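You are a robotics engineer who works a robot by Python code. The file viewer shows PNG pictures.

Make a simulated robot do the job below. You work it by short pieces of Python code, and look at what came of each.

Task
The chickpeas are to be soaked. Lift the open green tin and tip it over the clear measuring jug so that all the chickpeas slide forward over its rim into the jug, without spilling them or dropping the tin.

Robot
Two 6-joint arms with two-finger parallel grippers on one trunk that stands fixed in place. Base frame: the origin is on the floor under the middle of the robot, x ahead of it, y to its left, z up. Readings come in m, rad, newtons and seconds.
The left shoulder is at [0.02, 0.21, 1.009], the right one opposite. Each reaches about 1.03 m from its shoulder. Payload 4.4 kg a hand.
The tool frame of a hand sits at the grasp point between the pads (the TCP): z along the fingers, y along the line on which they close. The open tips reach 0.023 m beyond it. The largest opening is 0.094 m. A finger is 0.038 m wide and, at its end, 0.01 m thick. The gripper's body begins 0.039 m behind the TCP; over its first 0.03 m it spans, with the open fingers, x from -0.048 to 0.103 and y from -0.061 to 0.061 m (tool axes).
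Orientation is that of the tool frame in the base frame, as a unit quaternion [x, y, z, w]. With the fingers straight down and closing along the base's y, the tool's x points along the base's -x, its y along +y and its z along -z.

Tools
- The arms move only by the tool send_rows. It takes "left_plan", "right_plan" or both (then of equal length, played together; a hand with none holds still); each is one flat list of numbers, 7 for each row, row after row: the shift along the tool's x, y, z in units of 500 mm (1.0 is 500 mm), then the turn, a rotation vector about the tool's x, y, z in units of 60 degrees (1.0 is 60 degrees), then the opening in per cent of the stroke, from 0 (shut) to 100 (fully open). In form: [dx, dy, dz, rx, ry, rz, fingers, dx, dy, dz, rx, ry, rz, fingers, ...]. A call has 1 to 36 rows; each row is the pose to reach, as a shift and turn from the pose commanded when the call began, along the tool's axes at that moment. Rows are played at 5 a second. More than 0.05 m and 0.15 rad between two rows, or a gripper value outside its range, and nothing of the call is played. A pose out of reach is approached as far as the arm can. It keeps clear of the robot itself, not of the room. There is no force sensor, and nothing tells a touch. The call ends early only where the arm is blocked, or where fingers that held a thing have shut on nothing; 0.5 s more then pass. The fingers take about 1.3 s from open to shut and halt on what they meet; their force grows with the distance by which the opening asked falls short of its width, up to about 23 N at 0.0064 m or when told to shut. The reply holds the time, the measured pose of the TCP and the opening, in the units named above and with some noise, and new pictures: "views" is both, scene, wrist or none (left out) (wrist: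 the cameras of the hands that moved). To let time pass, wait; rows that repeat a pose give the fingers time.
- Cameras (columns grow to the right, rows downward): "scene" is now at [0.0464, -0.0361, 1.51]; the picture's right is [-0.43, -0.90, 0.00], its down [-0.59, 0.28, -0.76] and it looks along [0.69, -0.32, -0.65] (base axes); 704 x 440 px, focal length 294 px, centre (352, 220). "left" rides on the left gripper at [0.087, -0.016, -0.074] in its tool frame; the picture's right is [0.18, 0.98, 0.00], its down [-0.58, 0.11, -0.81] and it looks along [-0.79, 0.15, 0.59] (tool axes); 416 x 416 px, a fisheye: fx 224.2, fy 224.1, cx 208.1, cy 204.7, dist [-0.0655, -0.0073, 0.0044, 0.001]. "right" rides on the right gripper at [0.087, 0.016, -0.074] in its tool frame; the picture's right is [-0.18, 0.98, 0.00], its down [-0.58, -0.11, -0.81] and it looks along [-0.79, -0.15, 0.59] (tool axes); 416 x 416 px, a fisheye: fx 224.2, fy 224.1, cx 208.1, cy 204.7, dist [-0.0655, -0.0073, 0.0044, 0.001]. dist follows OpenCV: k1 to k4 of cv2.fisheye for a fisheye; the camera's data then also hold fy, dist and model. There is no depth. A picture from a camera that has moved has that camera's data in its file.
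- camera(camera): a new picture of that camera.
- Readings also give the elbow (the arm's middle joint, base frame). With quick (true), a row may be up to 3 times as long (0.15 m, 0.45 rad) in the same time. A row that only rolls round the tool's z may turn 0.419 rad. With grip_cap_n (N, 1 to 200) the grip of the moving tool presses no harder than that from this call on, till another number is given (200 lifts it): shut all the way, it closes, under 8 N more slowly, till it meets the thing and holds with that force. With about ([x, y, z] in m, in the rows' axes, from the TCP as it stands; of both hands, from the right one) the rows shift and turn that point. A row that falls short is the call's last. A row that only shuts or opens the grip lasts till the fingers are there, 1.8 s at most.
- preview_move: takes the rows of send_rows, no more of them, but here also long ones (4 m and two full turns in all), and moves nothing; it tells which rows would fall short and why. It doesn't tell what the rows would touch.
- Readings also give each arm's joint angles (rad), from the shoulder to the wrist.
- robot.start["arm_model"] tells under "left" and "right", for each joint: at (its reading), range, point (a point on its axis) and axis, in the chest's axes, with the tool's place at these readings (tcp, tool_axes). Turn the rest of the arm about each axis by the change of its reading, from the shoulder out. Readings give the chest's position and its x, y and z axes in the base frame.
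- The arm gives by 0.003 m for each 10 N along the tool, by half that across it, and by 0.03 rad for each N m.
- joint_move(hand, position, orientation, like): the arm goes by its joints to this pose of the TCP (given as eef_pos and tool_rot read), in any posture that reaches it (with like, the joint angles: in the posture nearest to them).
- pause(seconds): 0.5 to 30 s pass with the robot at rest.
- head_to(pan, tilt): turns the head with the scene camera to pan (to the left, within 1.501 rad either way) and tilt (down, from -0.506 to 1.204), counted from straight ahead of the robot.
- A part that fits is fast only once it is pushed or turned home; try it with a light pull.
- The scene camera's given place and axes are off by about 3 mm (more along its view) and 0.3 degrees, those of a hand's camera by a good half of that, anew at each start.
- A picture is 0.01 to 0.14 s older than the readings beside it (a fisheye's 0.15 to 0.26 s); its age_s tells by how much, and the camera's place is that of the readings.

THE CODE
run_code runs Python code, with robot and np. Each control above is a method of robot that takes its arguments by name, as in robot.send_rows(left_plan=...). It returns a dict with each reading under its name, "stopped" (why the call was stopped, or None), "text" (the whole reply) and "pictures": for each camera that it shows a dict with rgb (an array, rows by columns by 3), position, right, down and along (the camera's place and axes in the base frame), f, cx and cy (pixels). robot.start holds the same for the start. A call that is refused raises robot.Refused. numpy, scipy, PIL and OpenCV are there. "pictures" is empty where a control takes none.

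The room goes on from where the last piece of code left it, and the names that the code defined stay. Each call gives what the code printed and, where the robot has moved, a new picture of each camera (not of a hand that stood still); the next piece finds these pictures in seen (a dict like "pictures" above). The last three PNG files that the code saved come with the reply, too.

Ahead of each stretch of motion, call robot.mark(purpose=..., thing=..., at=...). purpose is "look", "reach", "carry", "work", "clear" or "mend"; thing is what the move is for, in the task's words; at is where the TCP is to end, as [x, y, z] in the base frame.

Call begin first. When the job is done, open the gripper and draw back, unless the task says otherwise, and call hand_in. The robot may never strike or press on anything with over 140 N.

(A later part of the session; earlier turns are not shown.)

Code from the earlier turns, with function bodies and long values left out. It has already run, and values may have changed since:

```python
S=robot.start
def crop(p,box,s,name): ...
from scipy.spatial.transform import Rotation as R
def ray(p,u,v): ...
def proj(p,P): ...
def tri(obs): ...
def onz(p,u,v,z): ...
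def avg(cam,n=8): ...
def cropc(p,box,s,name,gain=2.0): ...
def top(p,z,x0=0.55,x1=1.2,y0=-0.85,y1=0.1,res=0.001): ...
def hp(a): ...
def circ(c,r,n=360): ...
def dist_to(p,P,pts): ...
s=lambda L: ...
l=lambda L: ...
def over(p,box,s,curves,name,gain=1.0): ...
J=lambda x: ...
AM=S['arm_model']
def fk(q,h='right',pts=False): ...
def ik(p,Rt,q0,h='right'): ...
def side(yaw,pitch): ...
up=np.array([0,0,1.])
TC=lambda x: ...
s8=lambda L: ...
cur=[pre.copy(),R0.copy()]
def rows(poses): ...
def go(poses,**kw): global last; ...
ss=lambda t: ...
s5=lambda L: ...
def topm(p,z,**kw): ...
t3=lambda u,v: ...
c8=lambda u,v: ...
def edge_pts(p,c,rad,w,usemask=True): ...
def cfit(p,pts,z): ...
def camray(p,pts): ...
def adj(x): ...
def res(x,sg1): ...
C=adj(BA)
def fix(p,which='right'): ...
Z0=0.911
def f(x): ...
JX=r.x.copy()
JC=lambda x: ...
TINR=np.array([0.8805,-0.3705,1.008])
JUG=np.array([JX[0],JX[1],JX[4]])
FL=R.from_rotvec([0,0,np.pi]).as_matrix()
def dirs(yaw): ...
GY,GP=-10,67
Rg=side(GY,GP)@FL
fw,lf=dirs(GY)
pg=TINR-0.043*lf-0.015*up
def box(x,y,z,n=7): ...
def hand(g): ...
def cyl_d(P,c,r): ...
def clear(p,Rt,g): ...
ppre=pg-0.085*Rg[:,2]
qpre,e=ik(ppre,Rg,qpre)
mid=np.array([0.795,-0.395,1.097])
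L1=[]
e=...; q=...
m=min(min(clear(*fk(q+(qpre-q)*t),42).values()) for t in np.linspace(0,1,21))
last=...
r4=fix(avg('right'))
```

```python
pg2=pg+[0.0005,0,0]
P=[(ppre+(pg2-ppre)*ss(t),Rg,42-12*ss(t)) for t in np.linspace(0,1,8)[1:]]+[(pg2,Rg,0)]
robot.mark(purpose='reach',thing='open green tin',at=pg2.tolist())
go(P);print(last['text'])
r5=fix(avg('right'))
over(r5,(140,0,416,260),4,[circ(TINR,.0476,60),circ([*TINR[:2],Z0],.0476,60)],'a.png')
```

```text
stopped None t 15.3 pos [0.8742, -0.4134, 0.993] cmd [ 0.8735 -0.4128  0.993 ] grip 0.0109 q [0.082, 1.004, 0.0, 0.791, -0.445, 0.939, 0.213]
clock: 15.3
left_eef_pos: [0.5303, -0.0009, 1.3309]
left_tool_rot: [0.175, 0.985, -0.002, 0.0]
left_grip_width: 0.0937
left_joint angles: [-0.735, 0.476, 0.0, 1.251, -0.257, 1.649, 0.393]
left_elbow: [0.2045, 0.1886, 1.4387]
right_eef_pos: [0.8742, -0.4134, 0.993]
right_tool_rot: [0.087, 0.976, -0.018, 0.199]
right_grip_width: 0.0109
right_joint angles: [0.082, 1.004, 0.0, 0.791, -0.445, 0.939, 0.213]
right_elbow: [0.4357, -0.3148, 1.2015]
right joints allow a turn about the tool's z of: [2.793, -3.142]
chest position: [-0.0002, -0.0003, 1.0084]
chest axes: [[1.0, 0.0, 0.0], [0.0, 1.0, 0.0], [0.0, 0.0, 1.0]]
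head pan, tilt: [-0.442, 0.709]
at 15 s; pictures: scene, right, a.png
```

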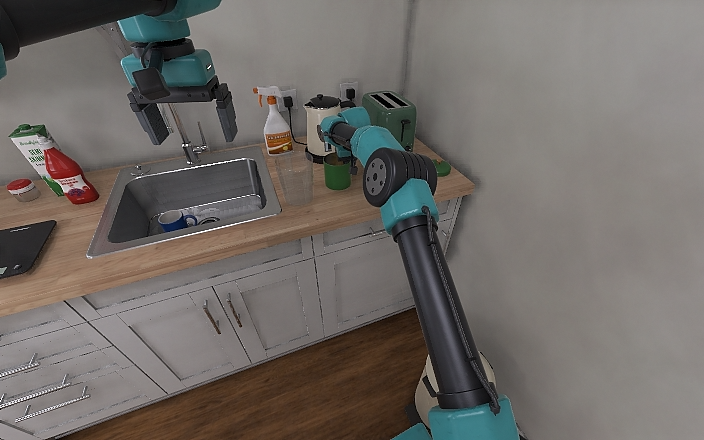

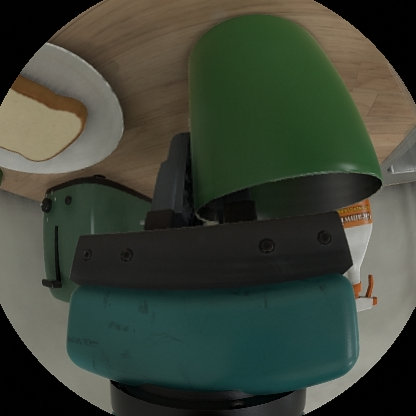

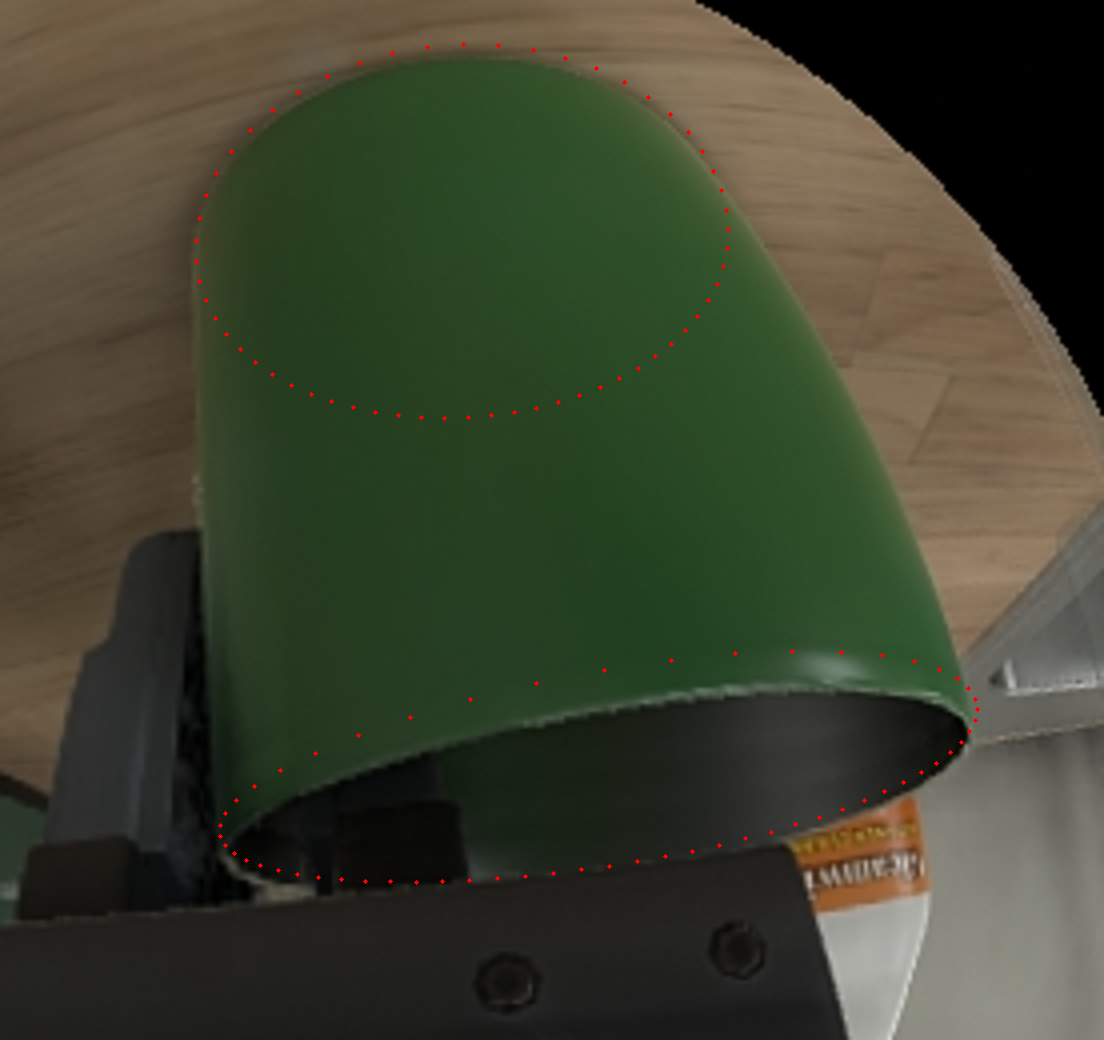

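```python
TINH=TINR+[0.0007,0,0.0015]
lipT=Rg.T@(TINH+0.0475*lf-pg2)
tinT=(np.vstack([circ(TINH-[0,0,d],.048,60) for d in np.linspace(0,.098,25)])-pg2)@Rg
def hand2():
    return np.vstack([box((-.025,.025),(-.061,.061),(-.06,-.039),13),box((-.048,.048),(-.063,.063),(-.105,-.058),15),box((.05,.115),(-.005,.04),(-.105,-.055)),box((-.045,.045),(-.045,.045),(-.14,-.105),11),box((-.045,.045),(-.1,.06),(-.225,-.135),11)])
HT=hand2();PY=2
def pose(lip,th,yaw):
    f,l=dirs(yaw);Rt=R.from_rotvec(-f*np.radians(th)).as_matrix()@side(yaw,GP)@FL
    return lip-Rt@lipT,Rt
from scipy.interpolate import PchipInterpolator as PI
TH=[50,65,80,90,105,115,130]
offs=PI(TH,[-.046,-.031,-.023,-.021,-.022,-.025,-.027]);hts=PI(TH,[.028,.026,.018,.012,.011,.024,.048])
fp,lp=dirs(PY)
pour=lambda th:pose(JUG+float(offs(th))*lp+float(hts(th))*up,th,PY)
L0=TINH+0.0475*lf;L50=JUG+float(offs(50))*lp+float(hts(50))*up
def carry(t):
    lip=L0+(L50-L0)*ss(np.clip((t-.25)/.75,0,1));lip[2]=L0[2]+(L50[2]-L0[2])*ss(min(1,t/.7))
    return pose(lip,50*ss(np.clip((t-.2)/.8,0,1)),GY+(PY-GY)*ss(np.clip((t-.35)/.65,0,1)))
q=np.array(last['right_joint angles'])
def rep(n,p,Rt):
    global q
    q,e=ik(p,Rt,q);T=tinT@Rt.T+p;print(n,p,q.round(2),round(e,4),'tin-jug',round(cyl_d(T,JUG,.061),3),'tin-top',round(T[:,2].min()-Z0,3),'hand-jug',round(cyl_d(HT@Rt.T+p,JUG,.063),3))
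for t in np.linspace(0,1,11): rep(round(t,1),*carry(t))
for th in range(55,131,5): rep(th,*pour(th))
CP=[(*carry(t),0) for t in np.linspace(0,1,17)[1:]]
print(robot.preview_move(right_plan=rows(CP+[(*pour(th),0) for th in range(55,131,5)]))['text'])
p0=np.array(S['right_eef_pos']);Rs=R.from_quat(S['right_tool_rot']).as_matrix()
over(C['sc'],(440,0,570,110),8,[box((-.048,.048),(-.063,.063),(-.105,-.058),2)@Rs.T+p0,box((-.025,.025),(-.061,.061),(-.039,-.039),2)@Rs.T+p0],'a.png')
```

```text
0.0 [ 0.8735 -0.4128  0.993 ] [ 0.08  1.    0.    0.79 -0.44  0.94  0.21] 0.0 tin-jug 0.047 tin-top 0.001 hand-jug 0.064
0.1 [ 0.8735 -0.4128  0.9969] [ 0.08  1.    0.    0.78 -0.44  0.95  0.21] 0.0 tin-jug 0.047 tin-top 0.004 hand-jug 0.064
0.2 [ 0.8735 -0.4128  1.0071] [ 0.08  1.    0.    0.76 -0.44  0.97  0.2 ] 0.0 tin-jug 0.047 tin-top 0.015 hand-jug 0.064
0.3 [ 0.873  -0.4126  1.0244] [ 0.06  0.99  0.    0.75 -0.48  1.    0.21] 0.0 tin-jug 0.046 tin-top 0.029 hand-jug 0.064
0.4 [ 0.8704 -0.4079  1.0486] [ 0.03  0.97  0.    0.76 -0.59  1.04  0.25] 0.0 tin-jug 0.04 tin-top 0.044 hand-jug 0.061
0.5 [ 0.8678 -0.3984  1.0753] [-0.    0.96  0.    0.8  -0.74  1.08  0.28] 0.0 tin-jug 0.033 tin-top 0.061 hand-jug 0.059
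0.6 [ 0.8658 -0.3846  1.1   ] [-0.04  0.94  0.    0.85 -0.9   1.11  0.31] 0.0 tin-jug 0.027 tin-top 0.077 hand-jug 0.059
0.7 [ 0.8641 -0.368   1.1178] [-0.07  0.92  0.    0.93 -1.07  1.12  0.35] 0.0 tin-jug 0.021 tin-top 0.088 hand-jug 0.058
0.8 [ 0.8625 -0.3513  1.1292] [-0.1   0.9   0.    1.01 -1.23  1.13  0.39] 0.0 tin-jug 0.015 tin-top 0.097 hand-jug 0.057
0.9 [ 0.8611 -0.3384  1.1366] [-0.12  0.89  0.    1.07 -1.34  1.14  0.42] 0.0 tin-jug 0.012 tin-top 0.103 hand-jug 0.057
1.0 [ 0.8604 -0.3332  1.1393] [-0.12  0.88  0.    1.09 -1.38  1.15  0.44] 0.0 tin-jug 0.011 tin-top 0.106 hand-jug 0.057
55 [ 0.86  -0.322  1.145] [-0.13  0.89  0.    1.11 -1.47  1.19  0.46] 0.0 tin-jug 0.01 tin-top 0.113 hand-jug 0.057
60 [ 0.8597 -0.311   1.1497] [-0.15  0.9   0.    1.12 -1.55  1.24  0.48] 0.0 tin-jug 0.01 tin-top 0.119 hand-jug 0.057
65 [ 0.8593 -0.3006  1.1537] [-0.16  0.91  0.    1.14 -1.62  1.29  0.5 ] 0.0 tin-jug 0.01 tin-top 0.126 hand-jug 0.057
70 [ 0.8589 -0.2906  1.1561] [-0.16  0.93  0.    1.15 -1.7   1.33  0.51] 0.0 tin-jug 0.011 tin-top 0.132 hand-jug 0.055
75 [ 0.8586 -0.2807  1.1569] [-0.17  0.94  0.    1.16 -1.77  1.38  0.51] 0.0 tin-jug 0.011 tin-top 0.137 hand-jug 0.052
80 [ 0.8583 -0.2714  1.1569] [-0.17  0.96  0.    1.17 -1.85  1.43  0.52] 0.0 tin-jug 0.011 tin-top 0.142 hand-jug 0.049
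85 [ 0.858  -0.2624  1.1558] [-0.17  0.98  0.    1.18 -1.92  1.48  0.51] 0.0 tin-jug 0.01 tin-top 0.147 hand-jug 0.044
90 [ 0.8577 -0.2539  1.1551] [-0.17  0.99  0.    1.18 -1.99  1.52  0.51] 0.0 tin-jug 0.012 tin-top 0.153 hand-jug 0.04
95 [ 0.8574 -0.2461  1.1557] [-0.17  1.01  0.    1.18 -2.07  1.57  0.49] 0.0 tin-jug 0.011 tin-top 0.153 hand-jug 0.032
100 [ 0.8571 -0.2385  1.1557] [-0.16  1.03  0.    1.18 -2.14  1.61  0.47] 0.0 tin-jug 0.011 tin-top 0.152 hand-jug 0.024
105 [ 0.8569 -0.231   1.1553] [-0.15  1.04  0.    1.18 -2.22  1.65  0.45] 0.0 tin-jug 0.011 tin-top 0.152 hand-jug 0.016
110 [ 0.8566 -0.2244  1.159 ] [-0.15  1.06  0.    1.17 -2.29  1.68  0.42] 0.0 tin-jug 0.015 tin-top 0.157 hand-jug 0.013
115 [ 0.8564 -0.2182  1.1656] [-0.14  1.06  0.    1.16 -2.37  1.71  0.38] 0.0 tin-jug 0.024 tin-top 0.165 hand-jug 0.012
120 [ 0.8562 -0.2114  1.1706] [-0.13  1.07  0.    1.15 -2.45  1.73  0.34] 0.0 tin-jug 0.031 tin-top 0.173 hand-jug 0.01
125 [ 0.8559 -0.2047  1.1756] [-0.12  1.08  0.    1.14 -2.53  1.75  0.29] 0.0 tin-jug 0.039 tin-top 0.181 hand-jug 0.008
130 [ 0.8557 -0.1979  1.1805] [-0.11  1.09  0.    1.13 -2.62  1.76  0.25] 0.0 tin-jug 0.048 tin-top 0.189 hand-jug 0.007
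every row is in reach
at 15 s; pictures: scene, a.png
```

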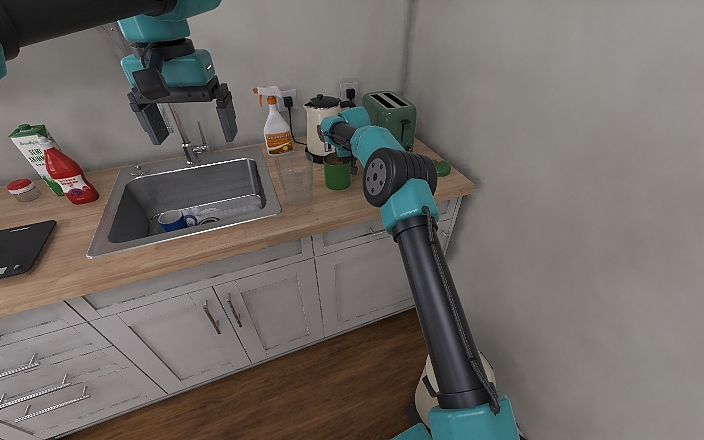

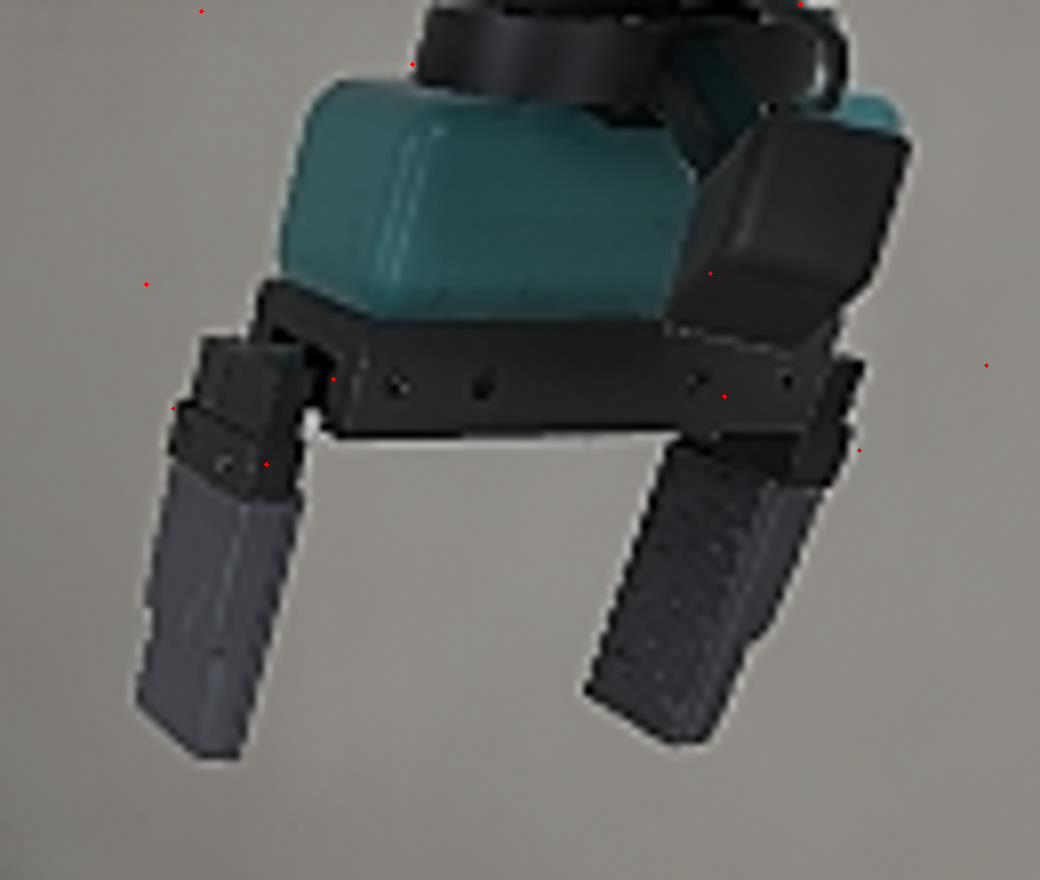

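```python
hts=PI(TH,[.037,.028,.019,.012,.011,.024,.048]);L50=JUG+float(offs(50))*lp+float(hts(50))*up
CP=[(*carry(t),0) for t in np.linspace(0,1,17)[1:]]
robot.mark(purpose='carry',thing='open green tin',at=CP[-1][0].tolist())
go(CP)
def tincurves():
    p=np.array(last['right_eef_pos']);Rt=R.from_quat(last['right_tool_rot']).as_matrix()
    return [tinT[:60]@Rt.T+p,tinT[-60:]@Rt.T+p]
def look(ov=True):
    global r6,s6,l6
    r6,s6,l6=fix(avg('right',4)),fix(avg('scene',4),'scene'),fix(avg('left',4),'left')
    cs=tincurves()+JC(JX) if ov else []
    over(r6,(140,0,416,276),4,cs,'a.png');over(s6,(240,90,370,220),8,cs,'b.png');over(l6,(90,130,210,250),8,cs,'c.png')
look()
```

```text
stopped None t 18.9 pos [0.8602, -0.3322, 1.1475] cmd [ 0.8604 -0.3332  1.1483] grip 0.0107 q [-0.126, 0.881, 0.0, 1.07, -1.365, 1.159, 0.41]
at 20 s; pictures: scene, right, a.png, b.png, c.png
```

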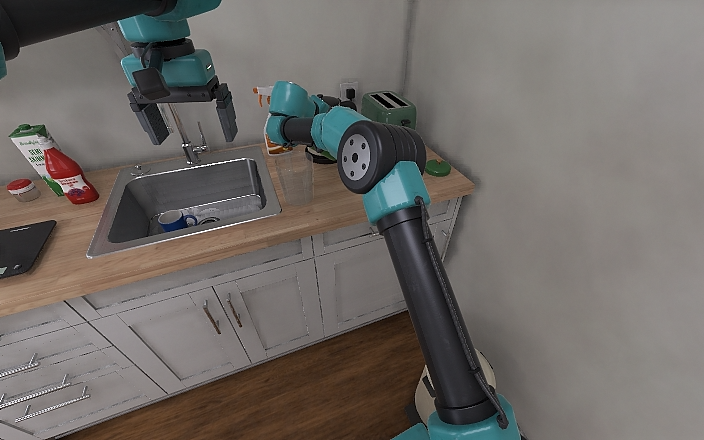

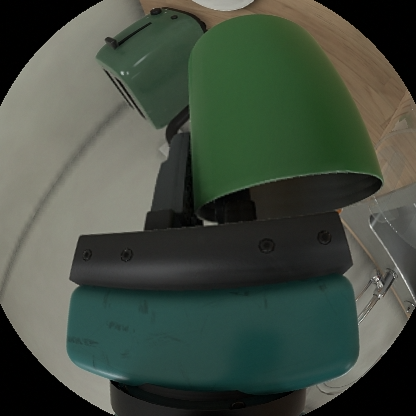

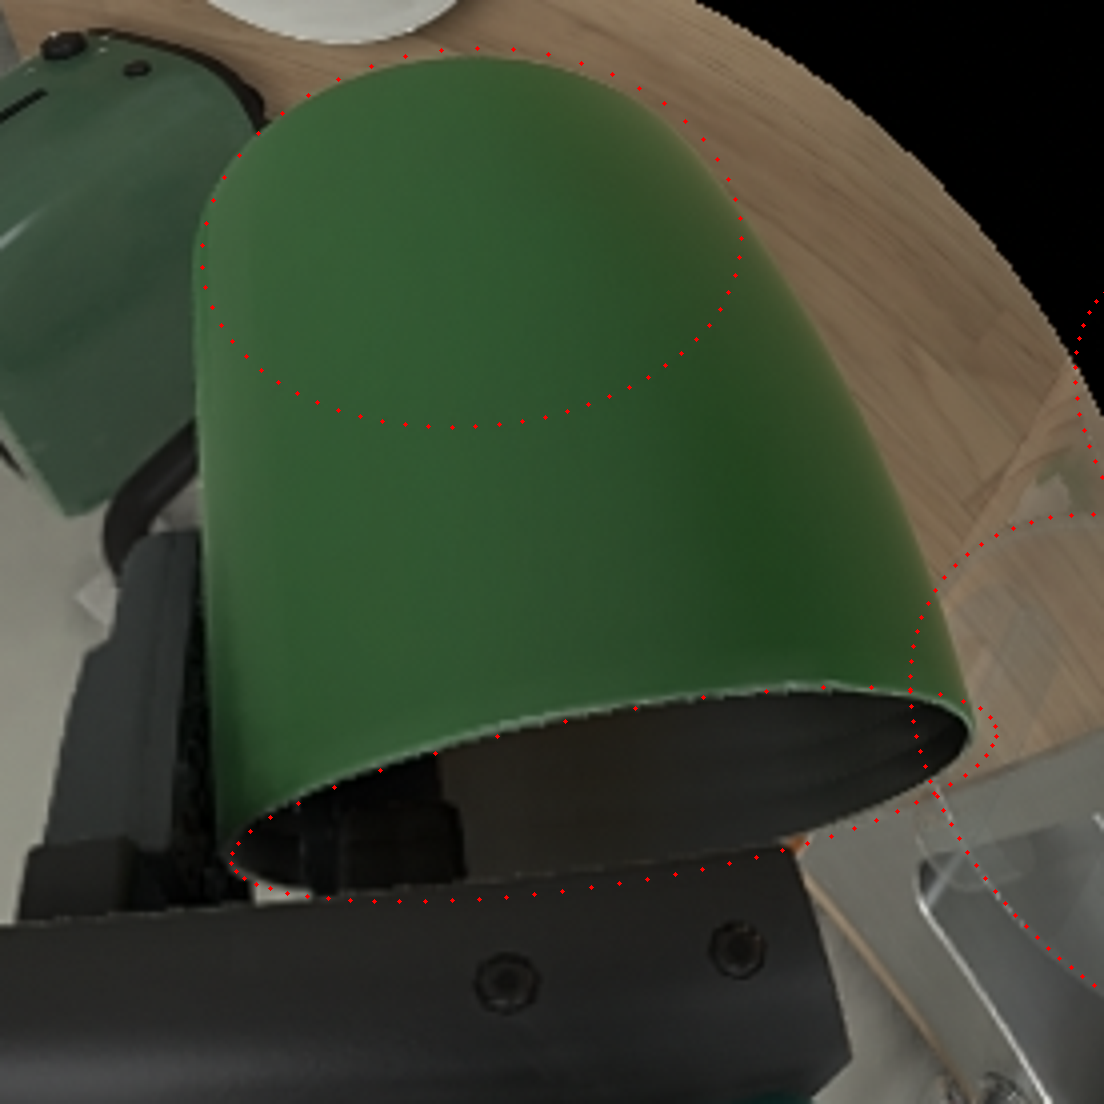

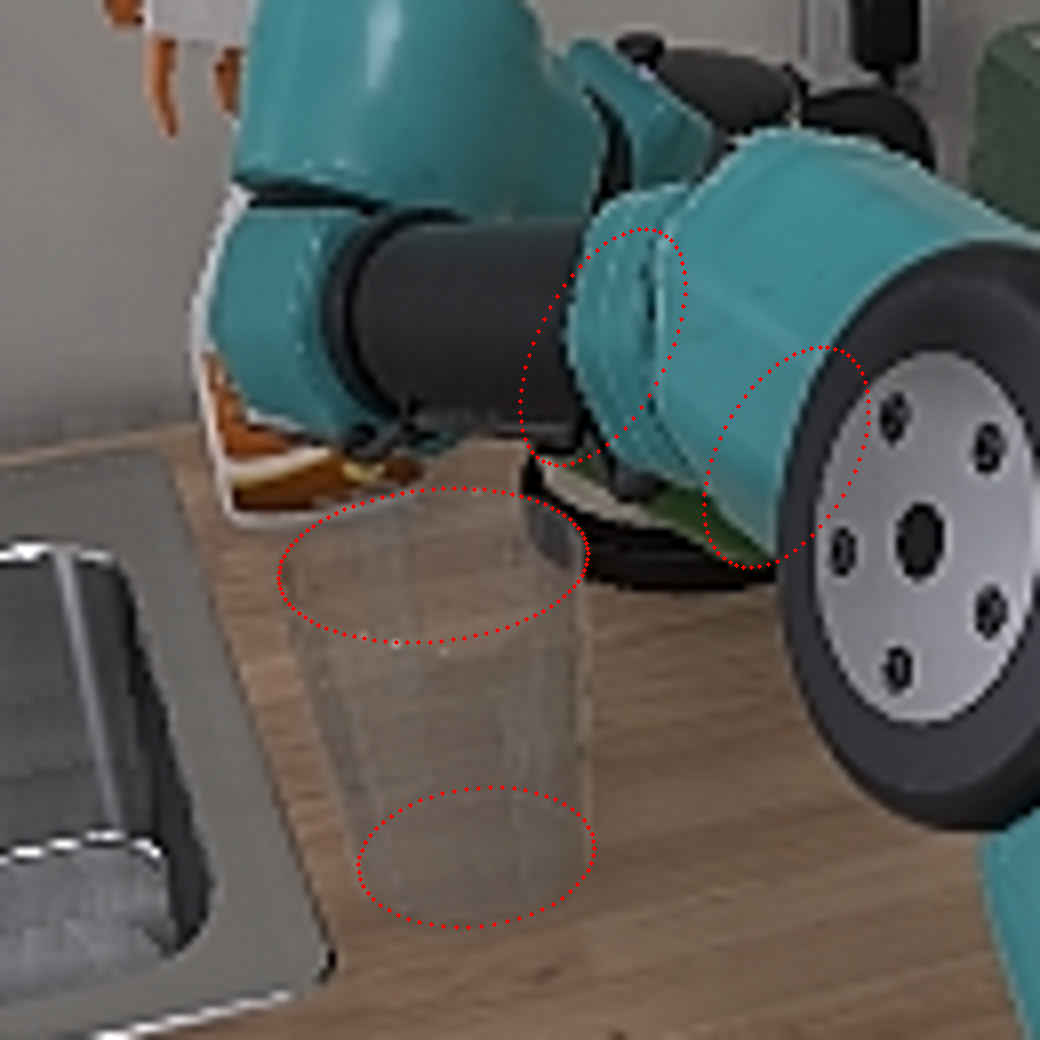

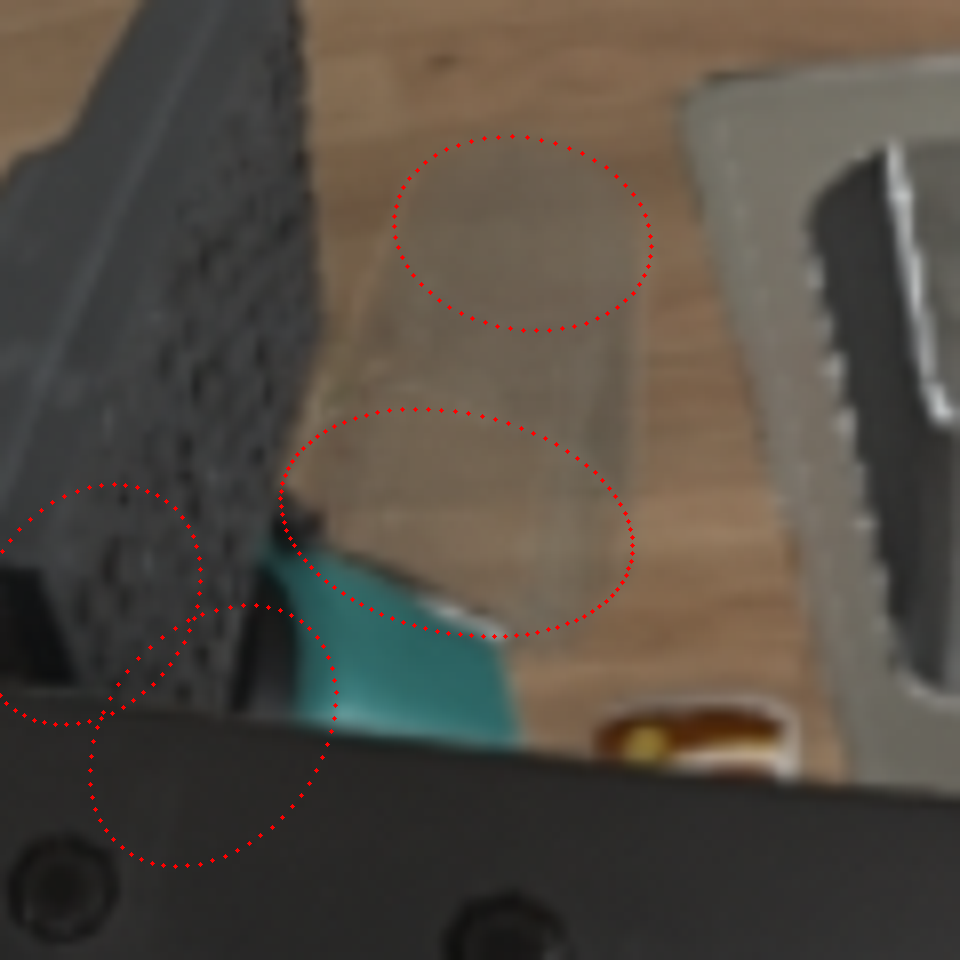

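```python
pour=lambda th:pose(JUG+[-0.0012,0,0]+float(offs(th))*lp+float(hts(th))*up,th,PY)
ths=PI([0,2,8,14,30],[50,54,74,84,100])(np.arange(1,31));print(ths.round(1))
P=[(*pour(th),0) for th in ths]
robot.mark(purpose='work',thing='chickpeas into the clear measuring jug',at=P[-1][0].tolist())
go(P);look(False)
```

```text
[ 51.8  54.   56.8  60.3  64.1  67.9  71.3  74.   76.1  78.   79.7  81.2  82.7  84.   85.3  86.6  87.8  89.   90.2  91.4  92.5  93.6  94.6  95.6  96.5  97.3  98.1  98.8  99.4 100. ]
stopped None t 26.2 pos [0.8556, -0.2376, 1.1549] cmd [ 0.8559 -0.2385  1.1557] grip 0.0107 q [-0.161, 1.021, 0.0, 1.194, -2.142, 1.609, 0.483]
at 28 s; pictures: scene, right, a.png, b.png, c.png
```

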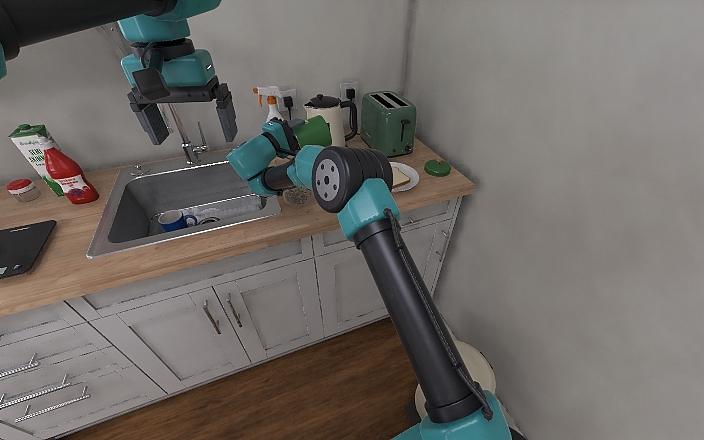

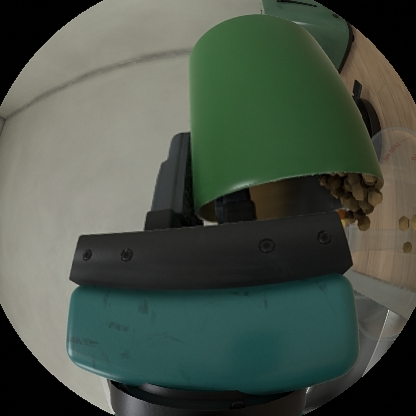

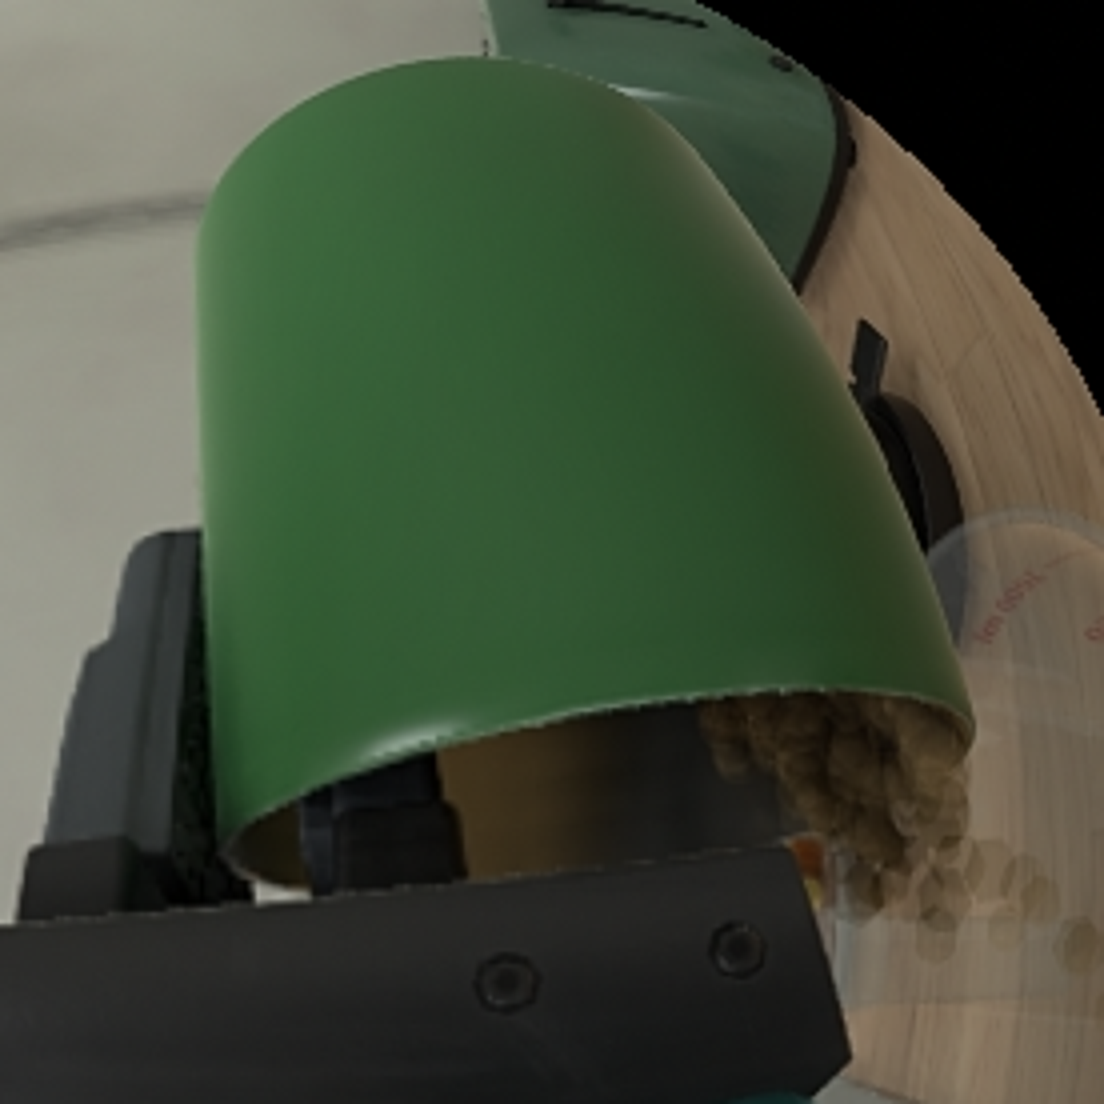

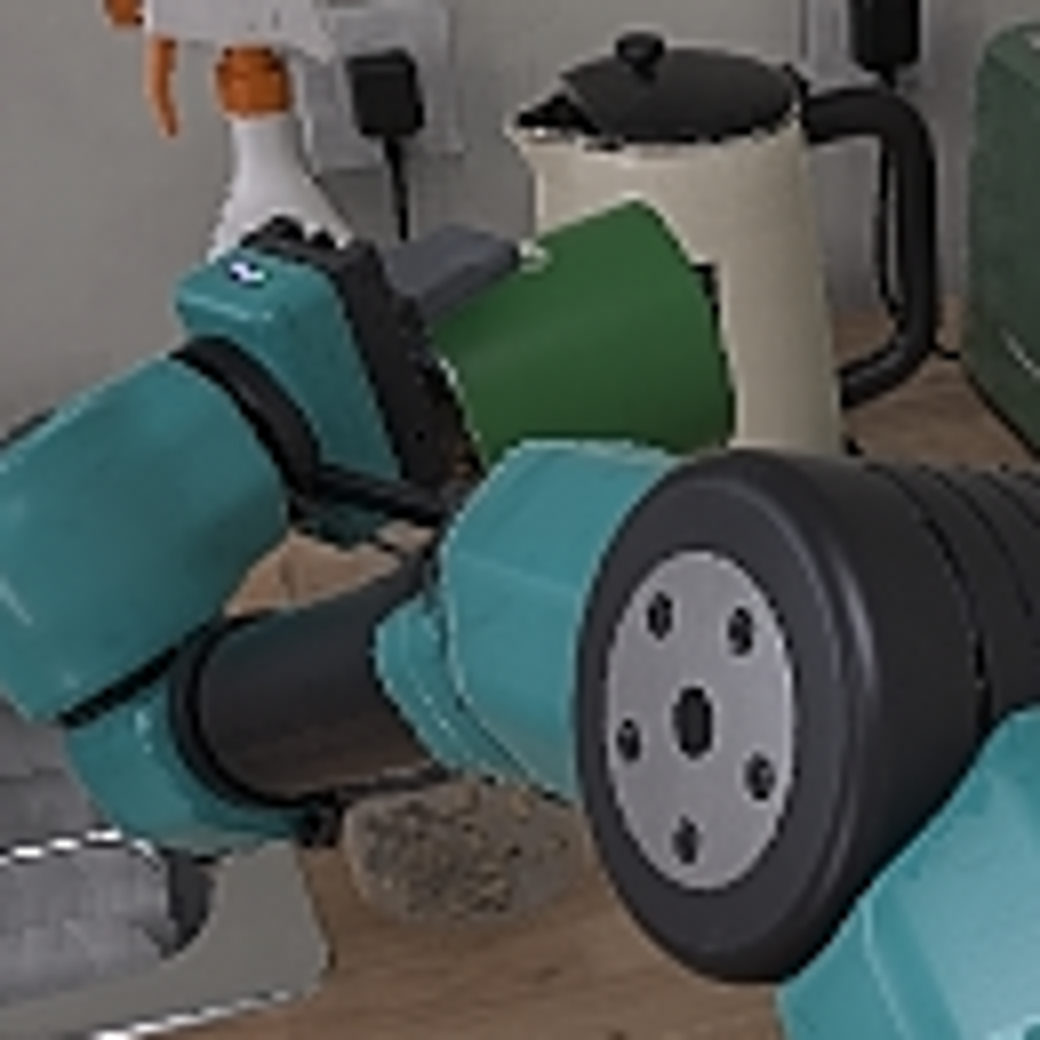

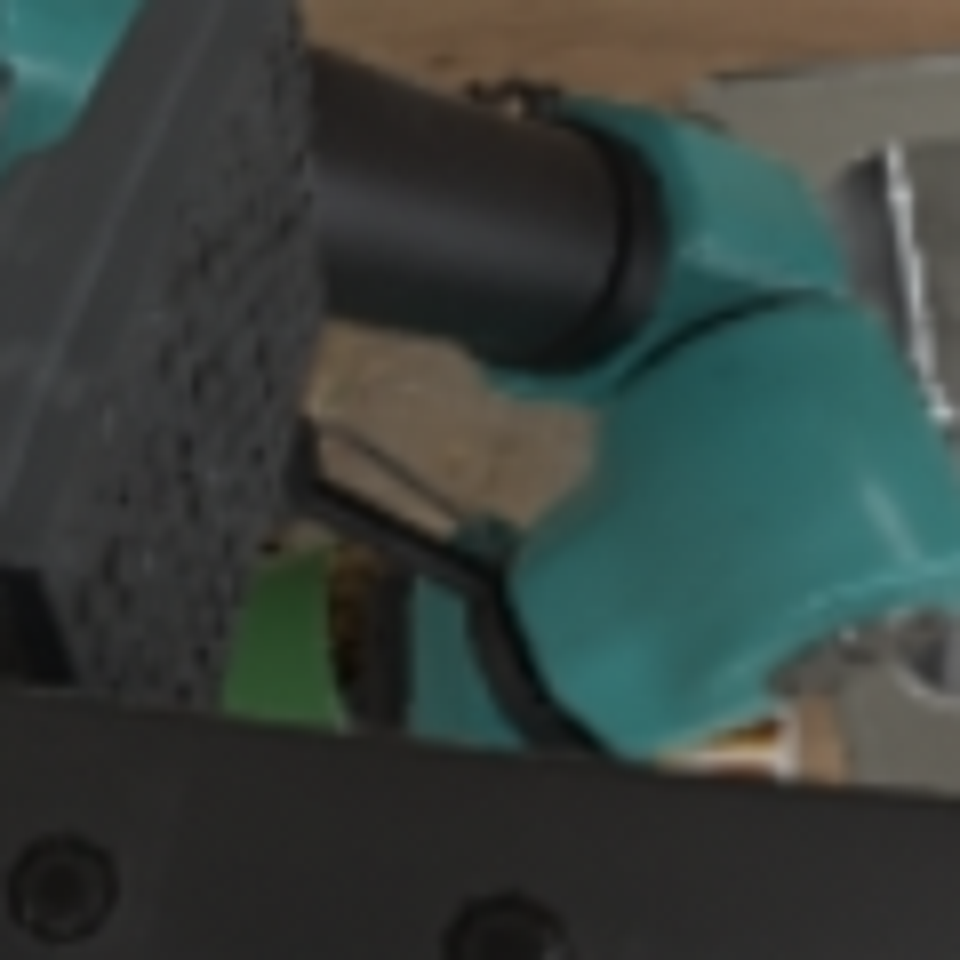

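```python
qn=np.array(last['right_joint angles']);a,b,Pj=fk(qn,pts=True);print(a,Pj[3:])
print('anchor',tri([(s6,240+322/8,90+828/8),(l6,89.5+545/8,129.5+100/8)]))
def foreframe(q):
    qq=q.copy();qq[5]=AM['right']['at'][5];qq[6]=AM['right']['at'][6];a,b,P=fk(qq,pts=True)
    M=b@np.array(AM['right']['tool_axes']);ax=M@AM['right']['axis'][4];ay=M@AM['right']['axis'][5]
    return P[5],np.stack([ax,ay,np.cross(ax,ay)],1)
an=np.linspace(0,2*np.pi,30)
FA=np.vstack([np.stack([np.full(30,x),0.035+.042*np.cos(an),.042*np.sin(an)],1) for x in np.linspace(-.22,-.03,8)]+[np.stack([.045*np.cos(an),np.full(30,y),.045*np.sin(an)],1) for y in (0.03,.055,0.08)])
o,M=foreframe(qn);print(o,M)
over(s6,(215,90,345,220),8,[FA@M.T+o],'b.png');over(l6,(90,130,210,250),8,[FA@M.T+o],'c.png')
q=qn
for th in range(100,131,5):
    q,e=ik(*pour(th),q);o,M=foreframe(q);print(th,o,round(cyl_d(FA@M.T+o,JUG,.062),3))
```

```text
[ 0.8555 -0.2383  1.1553] [[ 0.4345 -0.2184  1.2282]
 [ 0.5524 -0.1873  1.1987]
 [ 0.7802 -0.0806  1.1272]
 [ 0.81   -0.143   1.1383]]
anchor (array([ 0.6918, -0.1281,  1.0582]), [array([-0.5,  0.6]), array([-0.8,  0.6])])
[ 0.7802 -0.0806  1.1272] [[ 0.7893 -0.4119 -0.4555]
 [ 0.3264 -0.3468  0.8795]
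 [-0.5203 -0.8428 -0.1393]]
100 [ 0.7811 -0.0805  1.1275] 0.047
105 [ 0.781  -0.0761  1.1132] 0.044
110 [ 0.7809 -0.0738  1.1034] 0.041
115 [ 0.7809 -0.073   1.0968] 0.037
120 [ 0.7808 -0.0728  1.0892] 0.032
125 [ 0.7809 -0.0737  1.0822] 0.027
130 [ 0.7809 -0.0756  1.0759] 0.021
at 28 s; pictures: b.png, c.png
```

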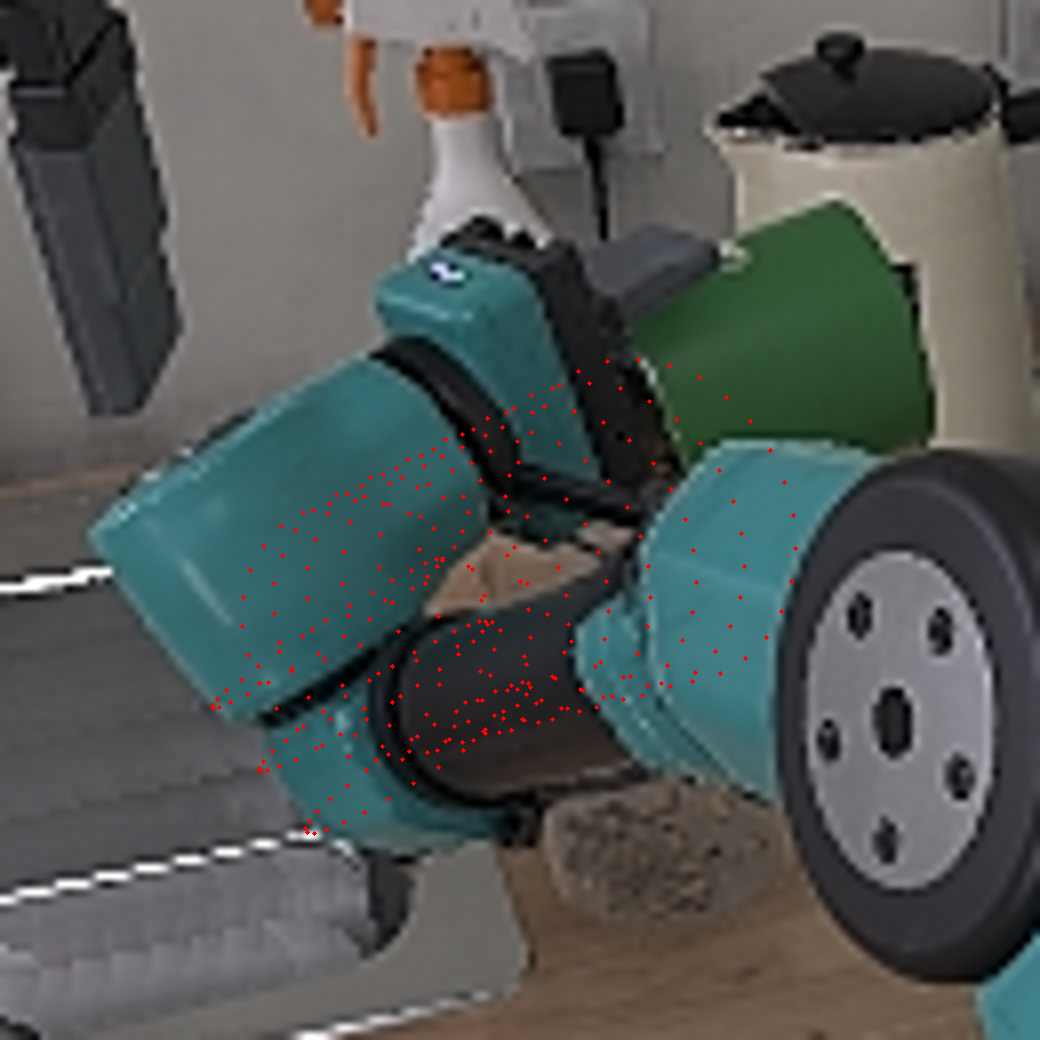

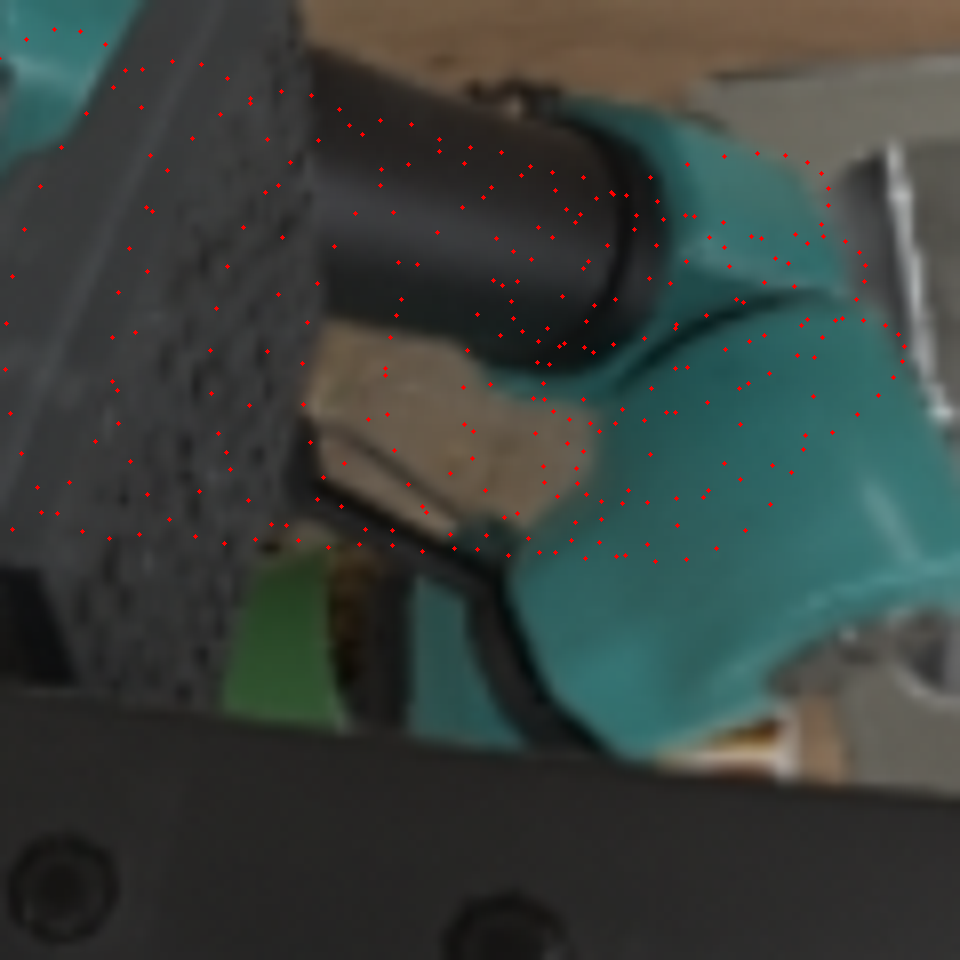

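```python
FA=np.vstack([np.stack([np.full(30,x),0.06+.04*np.cos(an),.04*np.sin(an)],1) for x in np.linspace(-.22,-.03,8)]+[np.stack([.044*np.cos(an),np.full(30,y),.044*np.sin(an)],1) for y in (0.03,.055,0.083)])
q=qn;m=1
for th in (100,106,112,118,124):
    q,e=ik(*pour(th),q);o,M=foreframe(q);d=cyl_d(FA@M.T+o,JUG,.062);m=min(m,d);print(th,round(d,3))
if m>0.015:
    ths=PI([0,2,12,22,26],[100,101,108,121,124])(np.arange(1,27))
    P=[(*pour(th),0) for th in ths]
    robot.mark(purpose='work',thing='chickpeas into the clear measuring jug',at=P[-1][0].tolist())
    go(P);look(False)
```

```text
100 0.048
106 0.045
112 0.04
118 0.034
124 0.028
stopped None t 33.1 pos [0.8562, -0.2064, 1.1757] cmd [ 0.8548 -0.206   1.1746] grip 0.0107 q [-0.126, 1.075, 0.0, 1.155, -2.515, 1.749, 0.307]
at 33 s; pictures: scene, right, a.png, b.png, c.png
```

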